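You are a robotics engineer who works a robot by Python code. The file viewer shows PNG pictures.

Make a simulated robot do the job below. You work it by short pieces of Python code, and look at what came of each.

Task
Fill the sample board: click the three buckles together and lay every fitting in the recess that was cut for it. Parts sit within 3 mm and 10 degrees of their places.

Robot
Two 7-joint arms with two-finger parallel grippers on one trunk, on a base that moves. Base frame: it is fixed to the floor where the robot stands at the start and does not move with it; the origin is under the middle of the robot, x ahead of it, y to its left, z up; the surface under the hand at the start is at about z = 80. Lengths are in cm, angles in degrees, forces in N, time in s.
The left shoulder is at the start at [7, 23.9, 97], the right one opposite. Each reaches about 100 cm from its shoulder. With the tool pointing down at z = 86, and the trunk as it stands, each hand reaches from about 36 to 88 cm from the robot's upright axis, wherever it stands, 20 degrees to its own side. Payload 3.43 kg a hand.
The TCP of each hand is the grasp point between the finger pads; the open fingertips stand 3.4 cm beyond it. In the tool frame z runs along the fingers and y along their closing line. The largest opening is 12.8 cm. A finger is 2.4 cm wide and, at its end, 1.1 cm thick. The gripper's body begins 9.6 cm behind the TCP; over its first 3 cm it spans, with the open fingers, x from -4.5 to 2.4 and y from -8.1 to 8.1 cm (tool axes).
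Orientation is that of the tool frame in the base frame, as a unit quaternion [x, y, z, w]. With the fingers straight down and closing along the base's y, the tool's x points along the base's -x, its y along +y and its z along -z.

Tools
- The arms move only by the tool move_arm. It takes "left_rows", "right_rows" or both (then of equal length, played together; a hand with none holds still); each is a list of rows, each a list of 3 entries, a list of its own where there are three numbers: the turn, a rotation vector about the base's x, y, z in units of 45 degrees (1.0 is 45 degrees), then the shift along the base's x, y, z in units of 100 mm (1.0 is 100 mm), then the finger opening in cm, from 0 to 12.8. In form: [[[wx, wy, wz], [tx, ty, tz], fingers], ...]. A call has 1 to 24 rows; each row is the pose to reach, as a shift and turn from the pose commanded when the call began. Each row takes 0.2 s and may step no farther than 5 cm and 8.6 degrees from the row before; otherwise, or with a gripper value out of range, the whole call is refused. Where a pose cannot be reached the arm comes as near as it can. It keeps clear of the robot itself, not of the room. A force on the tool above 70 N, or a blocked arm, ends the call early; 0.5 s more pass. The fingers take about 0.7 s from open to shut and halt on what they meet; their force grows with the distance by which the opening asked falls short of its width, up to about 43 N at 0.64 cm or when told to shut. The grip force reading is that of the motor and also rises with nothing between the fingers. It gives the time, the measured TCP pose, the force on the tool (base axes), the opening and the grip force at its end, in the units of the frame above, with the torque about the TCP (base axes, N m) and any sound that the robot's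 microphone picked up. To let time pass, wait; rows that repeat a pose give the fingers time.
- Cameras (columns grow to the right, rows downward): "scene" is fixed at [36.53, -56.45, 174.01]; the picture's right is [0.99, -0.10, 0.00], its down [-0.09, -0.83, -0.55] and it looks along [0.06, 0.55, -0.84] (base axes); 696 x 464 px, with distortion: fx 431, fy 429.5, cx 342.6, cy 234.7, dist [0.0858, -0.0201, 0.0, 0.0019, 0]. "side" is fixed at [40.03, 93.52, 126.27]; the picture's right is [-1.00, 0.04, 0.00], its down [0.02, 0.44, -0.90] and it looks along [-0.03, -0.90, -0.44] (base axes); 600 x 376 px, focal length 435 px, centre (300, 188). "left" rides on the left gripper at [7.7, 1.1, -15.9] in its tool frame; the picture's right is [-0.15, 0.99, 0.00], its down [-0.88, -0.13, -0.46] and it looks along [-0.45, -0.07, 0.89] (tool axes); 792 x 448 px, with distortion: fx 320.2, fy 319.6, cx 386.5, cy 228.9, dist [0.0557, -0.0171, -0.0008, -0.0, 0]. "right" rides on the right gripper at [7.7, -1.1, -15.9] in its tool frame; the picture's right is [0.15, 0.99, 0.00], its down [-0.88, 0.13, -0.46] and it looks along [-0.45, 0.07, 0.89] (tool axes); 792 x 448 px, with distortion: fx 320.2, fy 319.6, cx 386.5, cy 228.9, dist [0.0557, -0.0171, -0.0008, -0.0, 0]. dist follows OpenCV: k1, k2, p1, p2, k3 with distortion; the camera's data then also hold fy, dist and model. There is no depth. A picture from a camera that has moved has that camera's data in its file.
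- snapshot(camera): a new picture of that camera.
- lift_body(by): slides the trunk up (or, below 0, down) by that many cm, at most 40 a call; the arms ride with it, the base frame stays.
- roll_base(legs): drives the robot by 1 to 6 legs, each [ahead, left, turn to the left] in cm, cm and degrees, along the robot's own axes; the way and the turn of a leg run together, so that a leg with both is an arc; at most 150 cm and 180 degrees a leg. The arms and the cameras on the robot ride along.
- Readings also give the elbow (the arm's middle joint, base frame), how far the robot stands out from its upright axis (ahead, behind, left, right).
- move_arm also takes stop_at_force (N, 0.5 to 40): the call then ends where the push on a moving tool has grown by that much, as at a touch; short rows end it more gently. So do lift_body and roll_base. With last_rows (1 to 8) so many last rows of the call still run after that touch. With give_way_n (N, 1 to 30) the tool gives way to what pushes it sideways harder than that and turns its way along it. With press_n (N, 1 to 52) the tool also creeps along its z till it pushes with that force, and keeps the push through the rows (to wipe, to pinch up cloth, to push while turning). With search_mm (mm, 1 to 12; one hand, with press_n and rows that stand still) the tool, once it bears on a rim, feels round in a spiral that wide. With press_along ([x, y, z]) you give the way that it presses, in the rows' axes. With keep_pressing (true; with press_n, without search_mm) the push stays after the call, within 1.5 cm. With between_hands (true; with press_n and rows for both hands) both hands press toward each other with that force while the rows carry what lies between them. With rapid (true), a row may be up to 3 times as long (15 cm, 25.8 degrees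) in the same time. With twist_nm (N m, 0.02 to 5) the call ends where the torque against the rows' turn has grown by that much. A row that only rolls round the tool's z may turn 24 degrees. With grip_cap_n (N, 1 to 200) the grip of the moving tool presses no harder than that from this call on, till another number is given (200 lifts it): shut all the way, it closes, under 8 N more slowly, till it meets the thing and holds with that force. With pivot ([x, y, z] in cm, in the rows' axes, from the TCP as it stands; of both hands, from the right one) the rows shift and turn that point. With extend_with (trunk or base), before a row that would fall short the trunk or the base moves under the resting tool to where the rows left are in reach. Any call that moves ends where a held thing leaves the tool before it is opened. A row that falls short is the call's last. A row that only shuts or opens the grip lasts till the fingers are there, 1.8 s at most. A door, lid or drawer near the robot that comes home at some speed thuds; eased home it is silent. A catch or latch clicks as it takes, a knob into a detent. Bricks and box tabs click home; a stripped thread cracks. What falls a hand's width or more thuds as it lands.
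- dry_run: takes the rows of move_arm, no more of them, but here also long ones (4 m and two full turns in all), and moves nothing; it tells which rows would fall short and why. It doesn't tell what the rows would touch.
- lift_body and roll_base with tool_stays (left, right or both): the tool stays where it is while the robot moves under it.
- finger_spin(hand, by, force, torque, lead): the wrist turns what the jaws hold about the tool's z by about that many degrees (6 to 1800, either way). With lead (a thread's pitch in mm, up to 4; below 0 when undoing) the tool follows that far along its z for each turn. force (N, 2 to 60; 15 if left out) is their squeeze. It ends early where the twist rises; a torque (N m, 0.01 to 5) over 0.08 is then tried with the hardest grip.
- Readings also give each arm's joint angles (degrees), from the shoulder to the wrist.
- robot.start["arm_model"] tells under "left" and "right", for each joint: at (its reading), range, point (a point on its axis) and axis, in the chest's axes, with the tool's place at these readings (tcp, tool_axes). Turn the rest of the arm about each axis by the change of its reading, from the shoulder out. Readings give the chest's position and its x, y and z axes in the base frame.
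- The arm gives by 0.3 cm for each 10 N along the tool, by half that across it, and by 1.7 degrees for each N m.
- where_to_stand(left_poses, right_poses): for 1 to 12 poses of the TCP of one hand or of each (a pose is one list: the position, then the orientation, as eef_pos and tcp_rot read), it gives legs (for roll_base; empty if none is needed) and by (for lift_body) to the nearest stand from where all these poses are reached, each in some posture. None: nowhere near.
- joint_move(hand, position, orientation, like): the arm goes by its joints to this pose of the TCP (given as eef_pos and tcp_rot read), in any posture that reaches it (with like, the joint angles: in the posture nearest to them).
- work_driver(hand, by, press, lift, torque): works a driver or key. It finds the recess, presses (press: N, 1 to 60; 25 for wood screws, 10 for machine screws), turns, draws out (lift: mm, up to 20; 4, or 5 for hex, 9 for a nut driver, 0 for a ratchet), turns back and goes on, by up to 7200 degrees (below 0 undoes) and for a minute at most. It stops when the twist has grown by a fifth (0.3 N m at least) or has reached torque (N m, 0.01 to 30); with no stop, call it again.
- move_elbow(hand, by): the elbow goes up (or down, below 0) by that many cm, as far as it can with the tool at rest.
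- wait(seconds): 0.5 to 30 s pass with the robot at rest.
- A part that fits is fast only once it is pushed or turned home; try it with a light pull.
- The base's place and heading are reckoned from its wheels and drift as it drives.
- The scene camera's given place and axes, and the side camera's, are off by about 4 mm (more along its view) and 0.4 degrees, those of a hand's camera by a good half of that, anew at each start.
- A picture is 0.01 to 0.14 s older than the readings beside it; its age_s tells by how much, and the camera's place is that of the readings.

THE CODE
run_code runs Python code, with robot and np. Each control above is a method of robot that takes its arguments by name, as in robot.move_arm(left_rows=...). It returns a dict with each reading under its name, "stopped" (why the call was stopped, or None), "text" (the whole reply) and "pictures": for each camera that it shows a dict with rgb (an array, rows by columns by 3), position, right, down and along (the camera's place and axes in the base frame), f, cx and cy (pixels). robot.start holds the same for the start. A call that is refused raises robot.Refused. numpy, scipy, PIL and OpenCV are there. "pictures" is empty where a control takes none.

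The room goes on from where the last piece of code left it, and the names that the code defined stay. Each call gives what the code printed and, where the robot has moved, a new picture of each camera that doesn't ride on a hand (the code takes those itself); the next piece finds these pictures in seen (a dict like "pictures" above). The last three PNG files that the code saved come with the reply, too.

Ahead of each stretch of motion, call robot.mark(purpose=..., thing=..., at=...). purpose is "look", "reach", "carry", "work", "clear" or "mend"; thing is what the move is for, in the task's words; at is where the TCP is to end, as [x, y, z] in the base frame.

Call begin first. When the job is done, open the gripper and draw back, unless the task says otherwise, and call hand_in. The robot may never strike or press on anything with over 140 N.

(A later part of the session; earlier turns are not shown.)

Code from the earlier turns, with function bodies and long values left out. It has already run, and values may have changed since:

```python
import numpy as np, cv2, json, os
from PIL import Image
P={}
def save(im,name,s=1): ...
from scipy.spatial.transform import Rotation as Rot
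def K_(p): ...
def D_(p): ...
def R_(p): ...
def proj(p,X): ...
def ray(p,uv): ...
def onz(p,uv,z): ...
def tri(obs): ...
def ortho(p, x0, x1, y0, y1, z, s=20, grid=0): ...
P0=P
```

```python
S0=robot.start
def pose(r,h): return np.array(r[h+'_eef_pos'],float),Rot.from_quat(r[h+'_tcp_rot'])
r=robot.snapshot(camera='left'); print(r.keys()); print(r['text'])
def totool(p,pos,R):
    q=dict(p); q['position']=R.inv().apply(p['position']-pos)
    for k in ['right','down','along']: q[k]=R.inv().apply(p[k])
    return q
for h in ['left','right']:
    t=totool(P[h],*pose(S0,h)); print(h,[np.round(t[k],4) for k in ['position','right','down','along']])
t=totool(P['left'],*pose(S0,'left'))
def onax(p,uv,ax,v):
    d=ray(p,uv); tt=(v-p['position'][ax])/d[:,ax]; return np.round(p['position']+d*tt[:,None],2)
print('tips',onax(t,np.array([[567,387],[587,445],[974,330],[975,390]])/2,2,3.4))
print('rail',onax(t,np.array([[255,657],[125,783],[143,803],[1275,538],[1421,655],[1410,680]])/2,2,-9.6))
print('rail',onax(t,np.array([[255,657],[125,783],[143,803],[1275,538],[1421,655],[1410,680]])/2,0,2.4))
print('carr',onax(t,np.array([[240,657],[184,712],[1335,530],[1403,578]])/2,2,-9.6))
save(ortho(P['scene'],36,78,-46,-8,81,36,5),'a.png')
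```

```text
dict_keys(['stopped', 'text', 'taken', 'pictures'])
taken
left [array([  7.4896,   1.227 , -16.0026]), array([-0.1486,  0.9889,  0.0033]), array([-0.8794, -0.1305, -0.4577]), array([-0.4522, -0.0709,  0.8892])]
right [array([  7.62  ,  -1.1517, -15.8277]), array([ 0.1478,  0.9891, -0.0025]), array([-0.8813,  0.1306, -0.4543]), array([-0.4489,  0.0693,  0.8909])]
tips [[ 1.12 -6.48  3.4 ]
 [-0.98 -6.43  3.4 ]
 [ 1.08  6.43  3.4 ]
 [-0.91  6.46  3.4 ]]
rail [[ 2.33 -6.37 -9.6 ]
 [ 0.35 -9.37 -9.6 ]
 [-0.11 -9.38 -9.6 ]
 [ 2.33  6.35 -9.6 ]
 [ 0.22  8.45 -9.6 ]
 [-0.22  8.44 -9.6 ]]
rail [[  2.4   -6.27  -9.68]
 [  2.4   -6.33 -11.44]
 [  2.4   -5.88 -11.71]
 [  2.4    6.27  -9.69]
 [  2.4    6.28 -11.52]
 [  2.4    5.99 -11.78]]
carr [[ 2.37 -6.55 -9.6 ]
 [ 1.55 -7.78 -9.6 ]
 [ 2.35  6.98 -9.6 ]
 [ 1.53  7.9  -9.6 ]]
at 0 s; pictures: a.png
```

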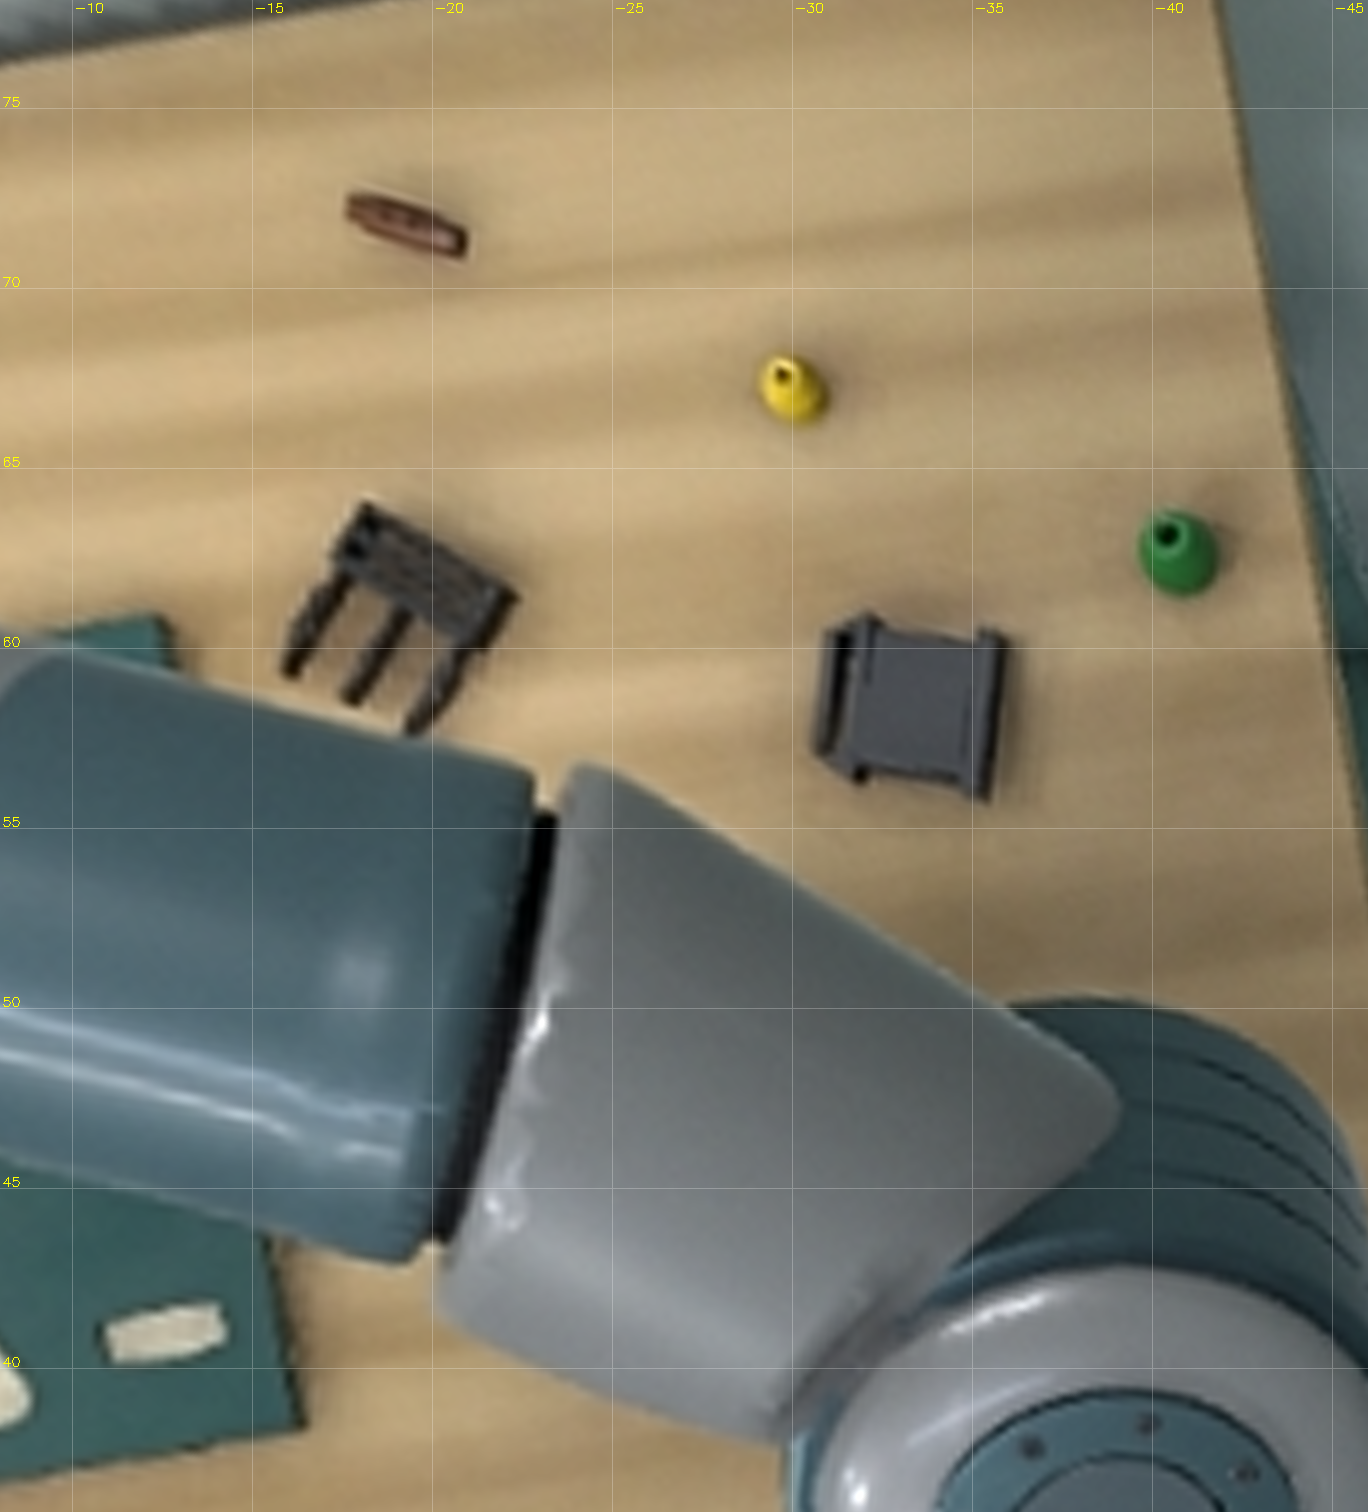

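```python
from scipy.spatial.transform import Slerp
from scipy.optimize import least_squares
from scipy import ndimage as ndi
A=np.array
def u2(a): a=np.radians(a); return A([np.cos(a),np.sin(a),0.])
Rdown=Rot.from_quat([0,1,0,0])
def ori(yaw,lean=0):
    # lean>0: top of the tool goes toward the side away from the camera
    return Rot.from_euler('z',yaw,degrees=True)*Rot.from_euler('y',lean,degrees=True)*Rdown
def yawlean(R):
    e=(R*Rdown.inv()).as_euler('ZYX',degrees=True); return e
last=dict(S0); CMD={}; GAP={'left':12.8,'right':12.8}
for h in ['left','right']:
    CMD[h]=(pose(S0,h)[0],ori(0))
LOG=[]; VIEWS=[]
for h in ['left','right']: VIEWS.append(dict(h=h,p=P[h],pose=pose(S0,h),gap=12.8))
WN=u2(9.4); EDGE=A([76.6,0,0])@WN   # table's far edge; wall ~1.5 behind
def hull(gap):
    w=max(6.3,gap/2+1.7); pts=[]
    for sy in (-1,1):
        for x in (-4.5,2.4):
            for z in (-9.6,-12.6): pts.append([x,sy*w,z,0])
        for x in (-4.5,3.5): pts.append([x,sy*6.3,-16,0])
        for x in (-1.2,1.2): pts.append([x,sy*(gap/2+1.1),3.4,0])
    pts+=[[8.3,1.1,-17,2.8],[8.3,-1.1,-17,2.8],[0,0,-23.6,6]]
    return A(pts,float)
def wallclr(p,R,gap):
    H=hull(gap); return (EDGE+1.0-((R.apply(H[:,:3])+p)@WN+H[:,3])).min()
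def plan(h,wps,vmax=4.4,wmax=8.2,blend=0.35,ease=2.0,start=None,n=None):
    # wps: (pos,R,gap); corners rounded, eased at both ends
    p0,R0=start or CMD[h]
    ps=[A(p0,float)]+[A(w[0],float) for w in wps]; Rs=[R0]+[w[1] for w in wps]; gs=[GAP[h]]+[w[2] for w in wps]
    L=[max(np.linalg.norm(ps[i+1]-ps[i])/vmax,np.degrees((Rs[i+1]*Rs[i].inv()).magnitude())/wmax,abs(gs[i+1]-gs[i])/3.,0.05) for i in range(len(wps))]
    T=np.r_[0,np.cumsum(L)]; sl=Slerp(T,Rot.concatenate(Rs)); ps=A(ps)
    def lin(t): return A([np.interp(t,T,ps[:,k]) for k in range(3)])
    def at(t):
        for i in range(1,len(T)-1):
            b=blend*min(L[i-1],L[i])
            if abs(t-T[i])<b:
                s=(t-T[i]+b)/(2*b)
                return (1-s)**2*lin(T[i]-b)+2*s*(1-s)*ps[i]+s*s*lin(T[i]+b)
        return lin(t)
    N=n or max(2,int(np.ceil(T[-1]+ease)))
    e=min(ease,N/2.); vv=T[-1]/(N-e); out=[]
    for k in range(1,N+1):
        t=vv*k*k/(2*e) if k<e else (T[-1]-vv*(N-k)**2/(2*e) if k>N-e else vv*(k-e/2))
        t=min(max(t,0),T[-1]); out.append((at(t),sl(t),float(np.interp(t,T,gs))))
    return out
def torows(h,seq,start=None):
    p0,R0=start or CMD[h]
    return [[((R*R0.inv()).as_rotvec(degrees=True)/45).tolist(),((p-p0)/10).tolist(),float(np.clip(g,0,12.8))] for p,R,g in seq]
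def show(r,hs=('left','right')):
    for h in hs:
        p,R=pose(r,h)
        print(h,'t',r['time_s'],'p',p,'ylr',np.round(yawlean(R),1),'err',np.round(p-CMD[h][0],2),'F',r[h+'_contact_force'],'gap',r[h+'_finger_gap'],r[h+'_finger_force'],'q',r[h+'_joint angles'])
    ex=[l for l in r['text'].split('\n') if not l.startswith(('left_','right_','time_s','trunk','robot x','stands','chest','pictures'))]
    if r['stopped'] or ex: print('  stopped:',r['stopped'],'|',ex)
def run(seqs,quiet=False,**kw):
    global last
    N=max(len(s) for s in seqs.values())
    seqs={h:list(s)+[s[-1]]*(N-len(s)) for h,s in seqs.items()}
    k=int(np.ceil(N/24)); cuts=np.round(np.linspace(0,N,k+1)).astype(int)
    for a,b in zip(cuts[:-1],cuts[1:]):
        r=robot.move_arm(**{h+'_rows':torows(h,s[a:b]) for h,s in seqs.items()},**kw)
        last=r; LOG.append(r)
        for h,s in seqs.items():
            if r['stopped']: CMD[h]=pose(r,h); GAP[h]=s[b-1][2]
            else: CMD[h]=(s[b-1][0].copy(),s[b-1][1]); GAP[h]=s[b-1][2]
        if not quiet or r['stopped']: show(r,list(seqs))
        if r['stopped']: break
    return r
def dry(seqs):
    N=max(len(s) for s in seqs.values())
    seqs={h:list(s)+[s[-1]]*(N-len(s)) for h,s in seqs.items()}
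    idx=np.unique(np.round(np.linspace(0,N-1,min(N,24))).astype(int))
    r=robot.dry_run(**{h+'_rows':torows(h,[s[i] for i in idx]) for h,s in seqs.items()})
    print(N,'rows; wall',{h:round(min(wallclr(*x) for x in s),1) for h,s in seqs.items()},r['text']); return r
def snap(h):
    p=robot.snapshot(camera=h)['pictures'][h]
    v=dict(h=h,p=p,pose=pose(last,h),gap=last[h+'_finger_gap']); VIEWS.append(v); return v
def tcp_for(tip,R,dx=0):
    # TCP such that the point of the tool (dx,0,3.4) is at tip
    return A(tip,float)-R.apply([dx,0,3.4])
R1=ori(144,20); print(R1.apply([0,0,1]),R1.apply([1,0,0]))
g1=tcp_for([64.5,44.1,81.2],R1); print(g1,wallclr(g1,R1,5.5))
s=plan('left',[(g1+[-3,1,9],R1,5.5),(g1,R1,5.5)]); r=dry({'left':s}); print(r.keys())
R2=ori(108,20); g2=tcp_for([70.3,-7.5,81.2],R2); print(wallclr(g2,R2,5))
sR=plan('right',[([52,-36,101],ori(0),6)])
s=plan('left',[(g1+[-3,1,9],R1,5.5),(g1,R1,5.5),(g1+[-2,0,6],R1,4),(g2+[0,0,6],R2,4),(g2,R2,4)]); r=dry({'left':s,'right':sR})
```

```text
[ 0.27670011 -0.2010344  -0.93969262] [ 0.7602273  -0.55233746  0.34202014]
[63.55921963 44.78351695 84.39495491] 1.5742827683033482
22 rows; wall {'left': np.float64(1.6)} every row is in reach
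dict_keys(['stopped', 'text', 'every row is in reach', 'pictures'])
2.538816008025478
37 rows; wall {'left': np.float64(1.9), 'right': np.float64(24.6)} every row is in reach
at 0 s; pictures: scene, side
```

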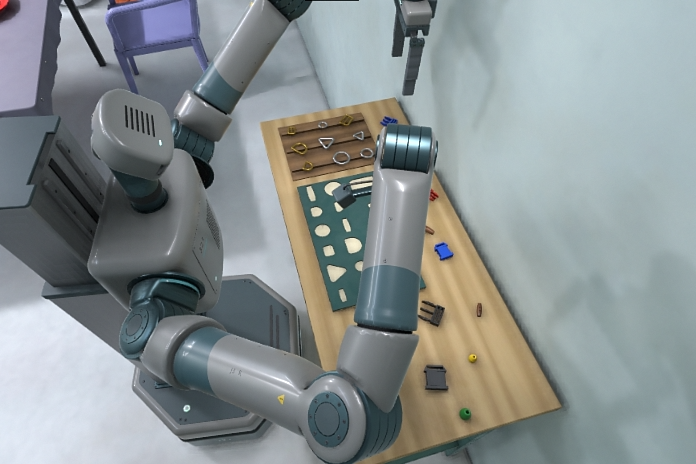

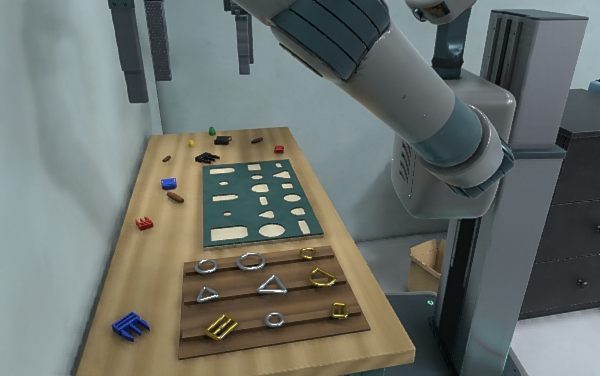

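```python
hov=g1+[-2.0,1.0,6.5]
s=plan('left',[(hov,R1,5.5)])
print(min(wallclr(*x) for x in s),len(s))
robot.mark(purpose='reach',thing='blue buckle, pronged half',at=g1.tolist())
r=run({'left':s})
v=snap('left'); save(v['p']['rgb'],'a.png',2)
save(ortho(v['p'],58,69,40,51,81.4,100,1),'b.png')
t=totool(v['p'],*v['pose']); print([np.round(t[k],4) for k in ['position','right','down','along']])
```

```text
3.1893784207585014 20
left t 5.5 p [61.52 45.71 91.15] ylr [144.   20.    0.4] err [-0.04 -0.07  0.26] F [0.0, 0.1, -0.6] gap 5.5 0.1 q [133.1, 65.6, -123.5, 95.1, -69.1, 75.4, -11.3]
  stopped: None | ["left joints allow a turn about the tool's z of: [160.0, -190.0]"]
[array([  7.6555,   1.1186, -15.776 ]), array([-0.1469,  0.9891,  0.002 ]), array([-0.88  , -0.1299, -0.4568]), array([-0.4516, -0.0688,  0.8896])]
at 6 s; pictures: scene, side, a.png, b.png
```

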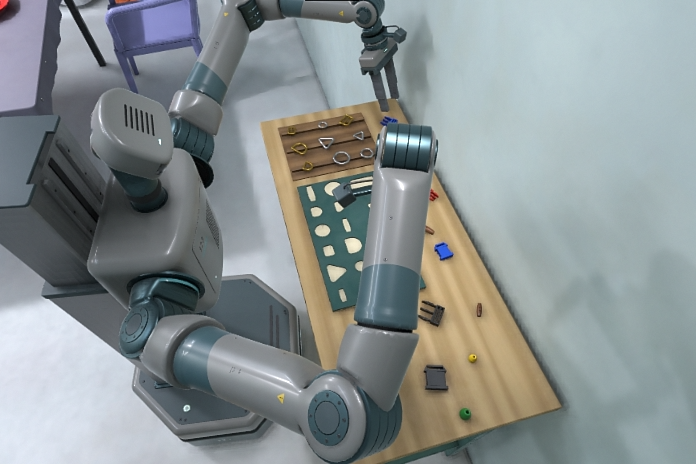

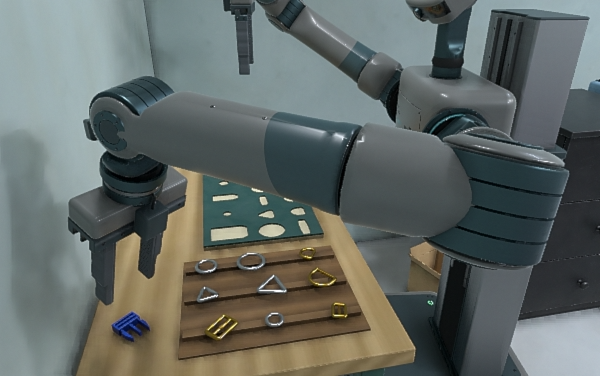

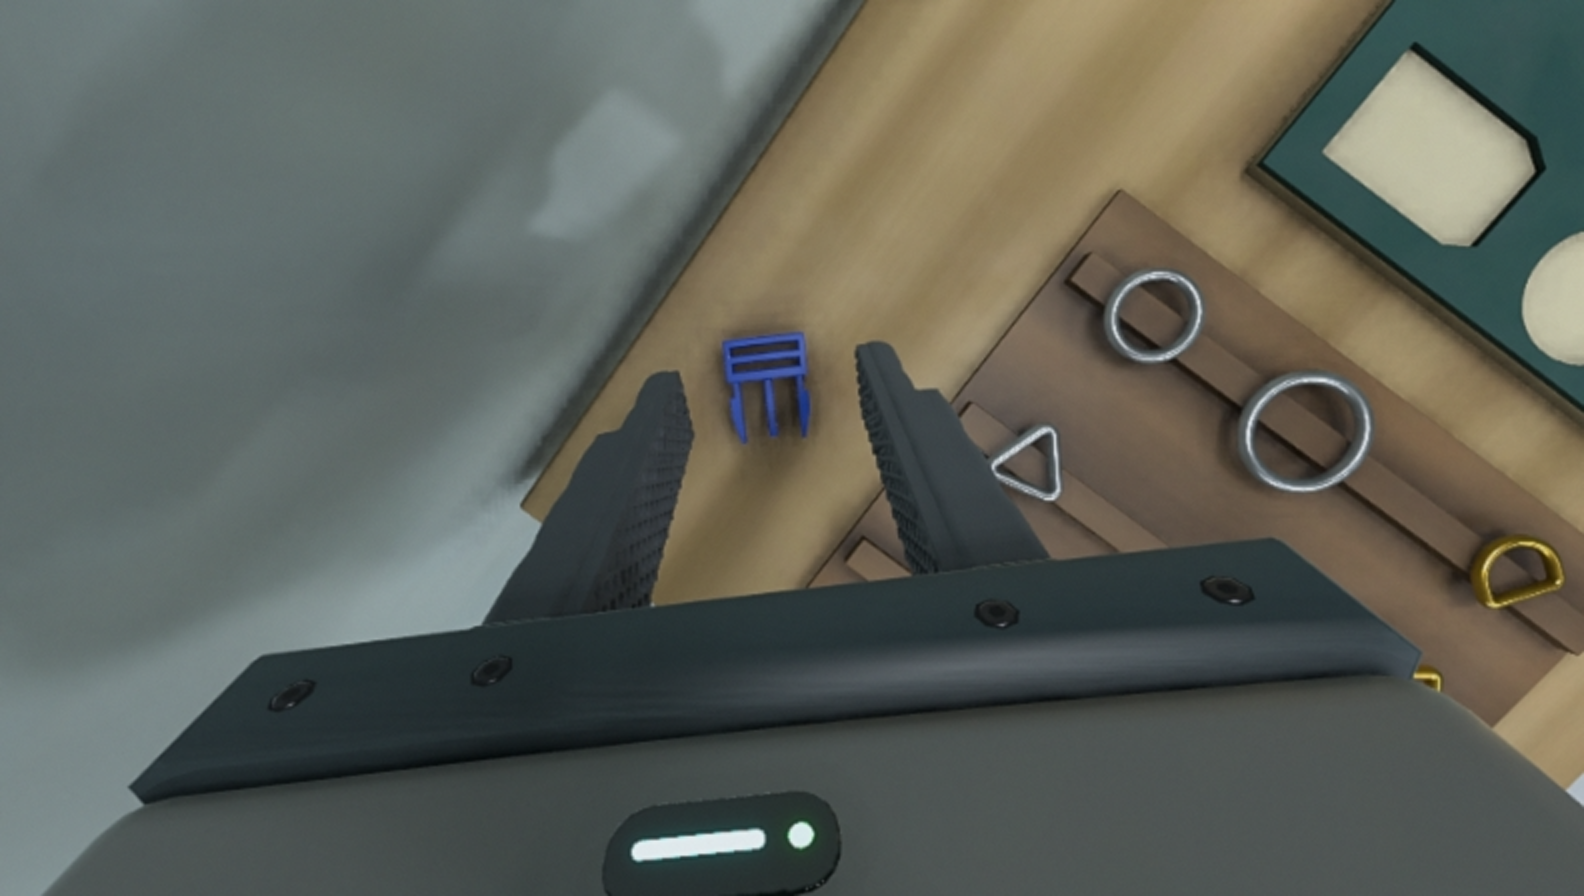

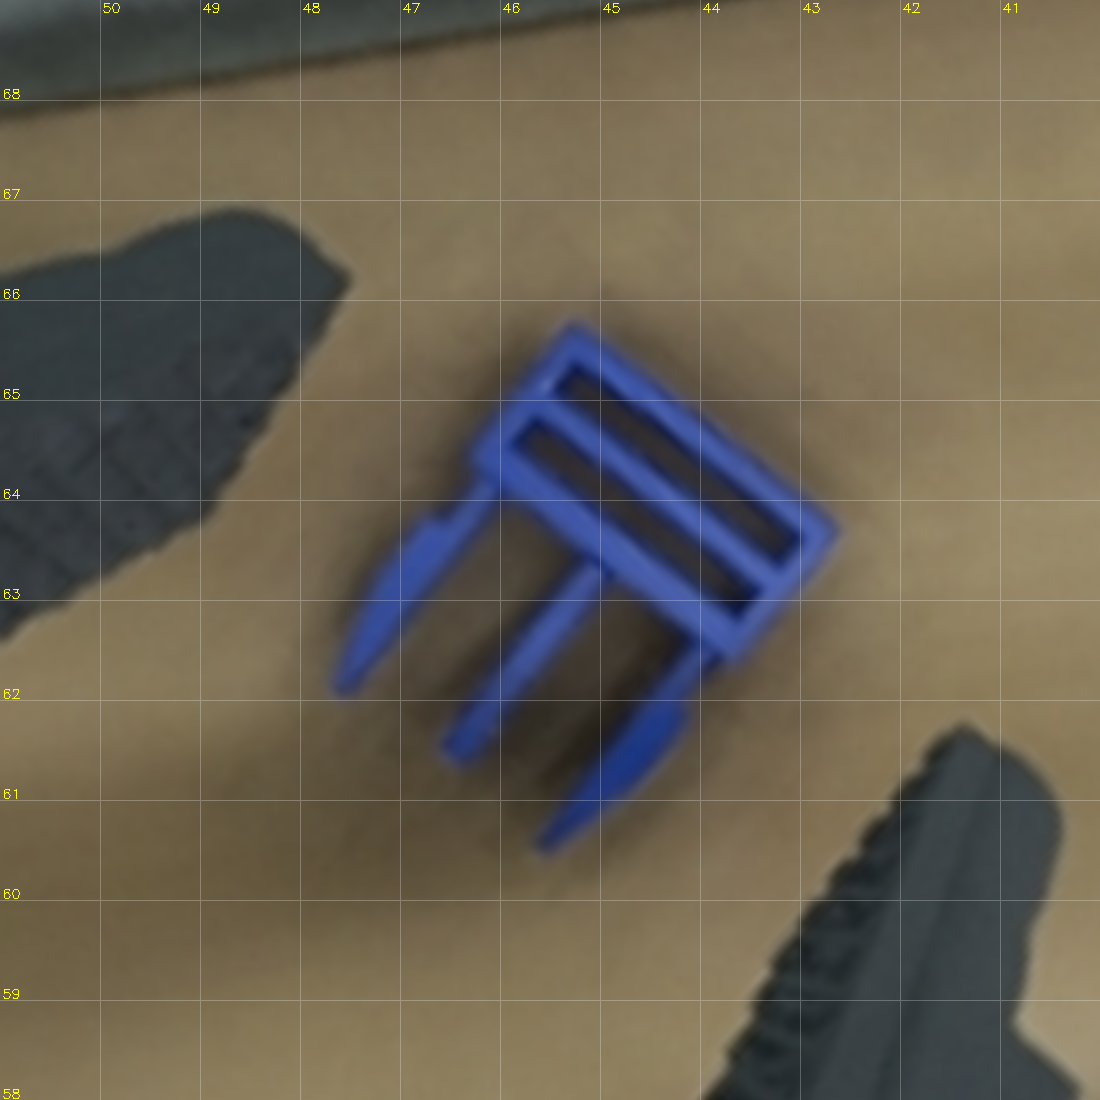

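```python
def crop(p,c,w,s,name=None):
    x0,y0=int(c[0]-w[0]),int(c[1]-w[1]); x0=max(x0,0);y0=max(y0,0)
    im=p['rgb'][y0:y0+2*w[1],x0:x0+2*w[0]]
    im=cv2.resize(im,None,fx=s,fy=s,interpolation=cv2.INTER_CUBIC); ov=im.copy()
    for x in range((x0//10+1)*10,x0+2*w[0],10):
        X=int((x-x0+.5)*s); cv2.line(ov,(X,0),(X,9999),(255,255,255),1); cv2.putText(im,str(x),(X+2,12),0,.4,(255,255,0),1);cv2.putText(ov,str(x),(X+2,12),0,.4,(255,255,0),1)
    for y in range((y0//10+1)*10,y0+2*w[1],10):
        Y=int((y-y0+.5)*s); cv2.line(ov,(0,Y),(9999,Y),(255,255,255),1); cv2.putText(im,str(y),(2,Y-2),0,.4,(255,255,0),1);cv2.putText(ov,str(y),(2,Y-2),0,.4,(255,255,0),1)
    im=cv2.addWeighted(im,.8,ov,.2,0)
    if name: save(im,name)
    return im
def avgsnap(h,n=4):
    ps=[robot.snapshot(camera=h)['pictures'][h] for i in range(n)]
    p=dict(ps[-1]); p['rgb']=np.round(np.mean([q['rgb'].astype(float) for q in ps],0)).astype(np.uint8)
    return p,np.std([q['rgb'].astype(float) for q in ps],0).mean(),[q['position'] for q in ps]
print(avgsnap('left')[1:])
L0=P0['left'];L1=v['p'];SD=P0['side']
h2=lambda a:(A(a)-.5)/2
print('table corner',tri([(L0,h2([1176,275])),(L1,h2([521,506]))]))
print('board corner',tri([(L0,h2([731,187])),(L1,h2([1260,162]))]))
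print('tray corner',tri([(L0,h2([791,221])),(L1,h2([1119,190]))]))
print('ring',tri([(L0,h2([824,146])),(L1,h2([1154,316])),(SD,A([515,664])/2.5)]))
print('ring',tri([(L0,h2([793,16])),(L1,h2([1306,432])),(SD,A([628,652])/2.5)]))
crop(L1,(710,75),(80,60),9,'a.png'); crop(SD,(131,326),(30,25),16,'b.png'); crop(L0,(507,124),(30,25),16,'c.png')
```

```text
(np.float64(4.532865038668042), [array([ 62.38,  43.84, 108.6 ]), array([ 62.38,  43.84, 108.6 ]), array([ 62.38,  43.84, 108.6 ]), array([ 62.38,  43.84, 108.6 ])])
table corner (array([67.17960113, 57.89061818, 78.94454539]), [array([-0.9,  0.6]), array([-0.3,  1.4])])
board corner (array([55.75888069, 25.42469693, 80.59357511]), [array([-0.3,  1.2]), array([0.3, 2.2])])
tray corner (array([58.67204089, 29.34590422, 79.77972893]), [array([-0.3,  0.9]), array([0.3, 1.7])])
ring (array([54.09737686, 32.17592855, 81.67981339]), [array([-0.2,  0.9]), array([4.4, 1.6]), array([-1.1,  1.1])])
ring (array([46.59135045, 31.00791829, 81.61878826]), [array([-0.7, -0.8]), array([3.9, 1.4]), array([-1.7,  1.2])])
at 6 s; pictures: a.png, b.png, c.png
```

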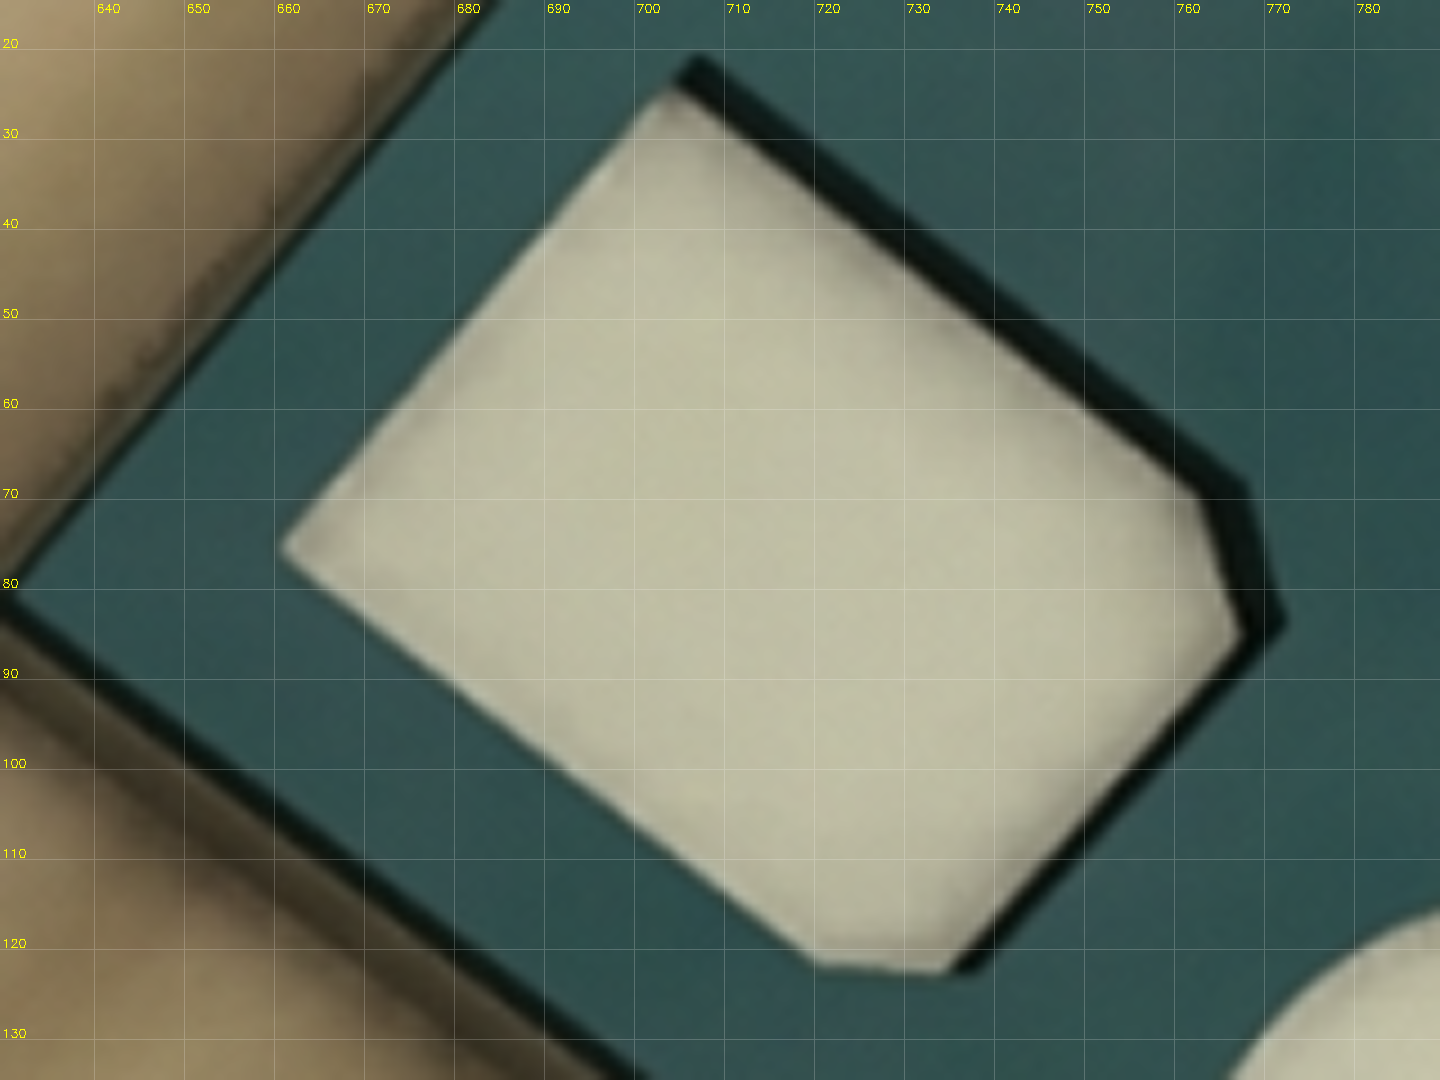

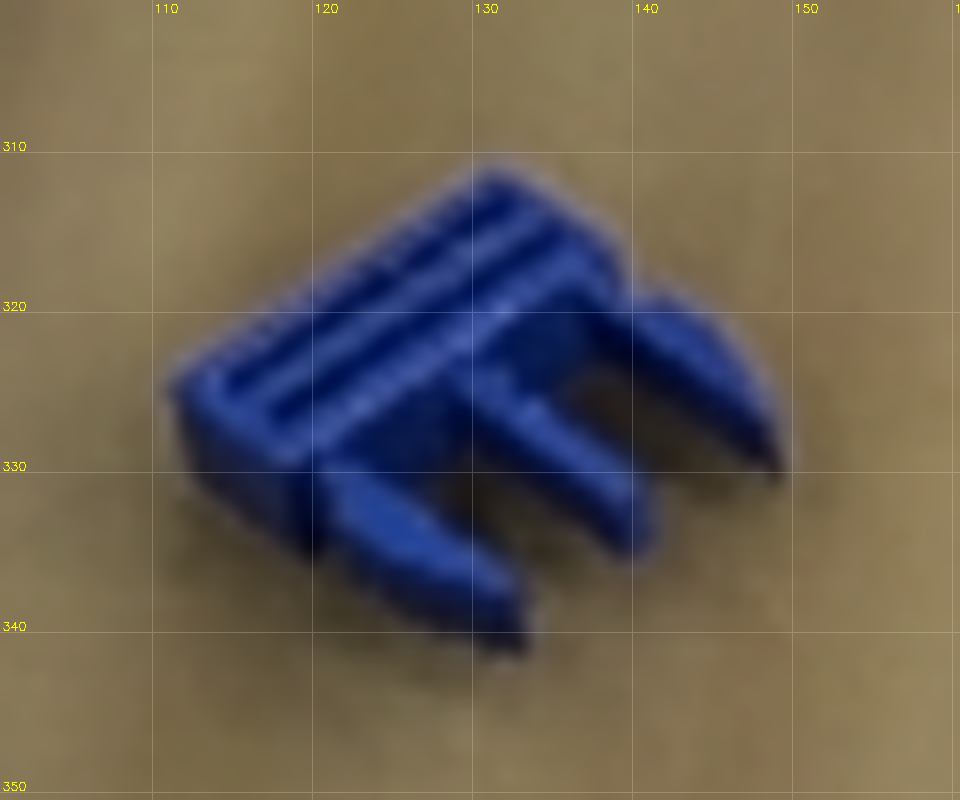

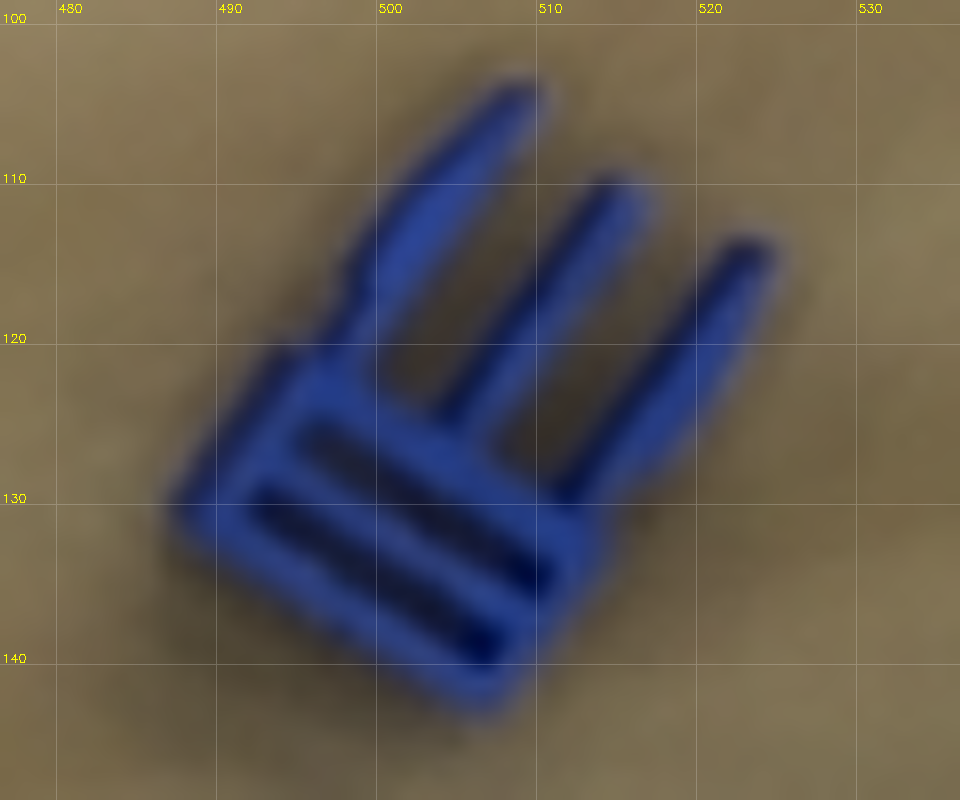

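```python
REC0={'blackB':(51.6,21.2),'yellow':(52.8,13.4),'redB':(54.1,5.9),'green':(55.4,-1.5),'blueB':(56.7,-9.0),
'ringL':(43.3,20.4),'triS':(44.4,13.9),'togM':(45.4,7.7),'dL':(46.3,1.3),'ringS':(47.6,-4.8),'slL':(48.6,-11.2),
'togL':(36.8,19.2),'dS':(37.8,12.8),'ringM':(39.0,6.6),'slS':(40.1,0.3),'triL':(41.2,-6.1),'togS':(42.2,-12.3)}
REC={k:A([*xy,80.9]) for k,xy in REC0.items()}
def rec_obs(p,c,z,half=5.5,s=20,ret=False):
    im=ortho(p,c[0]-half,c[0]+half,c[1]-half,c[1]+half,z,s).astype(np.float32)
    n=im.shape[0]; Rr=im[...,0]
    green=(im[...,1]>Rr*1.25)&(im[...,2]>Rr*1.2)
    if green.mean()<0.1: return None
    g=np.median(Rr[green]); lab,_=ndi.label(Rr>g+55)
    best=None
    for i in np.unique(lab[n//2-int(1.5*s):n//2+int(1.5*s),n//2-int(1.5*s):n//2+int(1.5*s)]):
        if i==0: continue
        m=lab==i; d=np.linalg.norm(A(ndi.center_of_mass(m))-n/2)
        if best is None or d<best[0]: best=(d,m)
    if best is None or best[0]>1.6*s: return None
    m=best[1]; dm=ndi.binary_dilation(m,iterations=int(.4*s))
    rim=ndi.binary_erosion(m,iterations=int(.3*s))
    if rim.sum()<5: return None
    w=np.median(Rr[rim]); m=(Rr>(g+w)/2-0.06*(w-g))&dm
    ring=ndi.binary_dilation(m,iterations=int(.9*s))&~ndi.binary_dilation(m,iterations=int(.55*s))
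    if green[ring].mean()<0.97: return None
    cm=A(ndi.center_of_mass(m))+.5
    X=A([c[0]+half-cm[0]/s,c[1]+half-cm[1]/s,z])
    hullA=cv2.contourArea(cv2.convexHull(cv2.findNonZero(m.astype(np.uint8))))
    if m.sum()<0.95*hullA: return None
    return (X,m.sum()/s/s,m) if ret else (X,m.sum()/s/s)
VIEWS.append(dict(h='scene',p=P0['scene'])); VIEWS.append(dict(h='side',p=P0['side']))
VIEWS[2]['p']=avgsnap('left')[0]
CAL={h:np.zeros(6) for h in ['left','right','scene','side']}
def corr(p,c):
    q=dict(p); M=R_(p); q['position']=p['position']+c[:3]@M
    M2=Rot.from_rotvec(c[3:],degrees=True).as_matrix()@M
    q['right'],q['down'],q['along']=M2; return q
def cam(v,own=True): return corr(v['p'],CAL[v['h']]+(v.get('d',0) if own else 0))
FILLED=set()
def observe(v):
    v.setdefault('obs',{}); c=cam(v)
    for k,X in REC.items():
        if k in FILLED: continue
        o=rec_obs(c,X,X[2])
        if o is not None: v['obs'][k]=proj(c,o[0]); v.setdefault('area',{})[k]=o[1]
for w in VIEWS:
    observe(w); print(w['h'],{k:round(a,1) for k,a in w.get('area',{}).items()})
crop(L0,(480,75),(120,75),6,'a.png'); crop(VIEWS[2]['p'],(530,190),(120,110),6,'b.png'); crop(SD,(270,305),(110,65),7,'c.png')
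```

```text
left {'blackB': np.float64(31.5), 'yellow': np.float64(2.1), 'redB': np.float64(13.9), 'green': np.float64(3.7), 'blueB': np.float64(19.7), 'togM': np.float64(5.5), 'dL': np.float64(14.9), 'ringS': np.float64(6.0), 'slL': np.float64(12.8), 'togS': np.float64(3.4)}
right {'blackB': np.float64(29.9), 'yellow': np.float64(2.0), 'redB': np.float64(14.0), 'green': np.float64(4.0), 'blueB': np.float64(21.3), 'ringL': np.float64(19.3), 'triS': np.float64(7.2), 'togM': np.float64(5.8), 'dL': np.float64(15.6), 'ringS': np.float64(6.6), 'slL': np.float64(13.7), 'dS': np.float64(7.6), 'ringM': np.float64(11.5), 'slS': np.float64(7.2), 'triL': np.float64(14.1), 'togS': np.float64(4.1)}
left {'blackB': np.float64(29.2)}
scene {'togM': np.float64(5.8), 'dL': np.float64(15.1), 'dS': np.float64(7.7), 'ringM': np.float64(11.3), 'slS': np.float64(7.0), 'triL': np.float64(13.6), 'togS': np.float64(3.9)}
side {'blackB': np.float64(30.1), 'yellow': np.float64(1.4), 'redB': np.float64(12.6), 'triS': np.float64(6.7), 'togM': np.float64(5.8), 'dS': np.float64(7.2), 'ringM': np.float64(10.4), 'slS': np.float64(6.1)}
at 6 s; pictures: a.png, b.png, c.png
```

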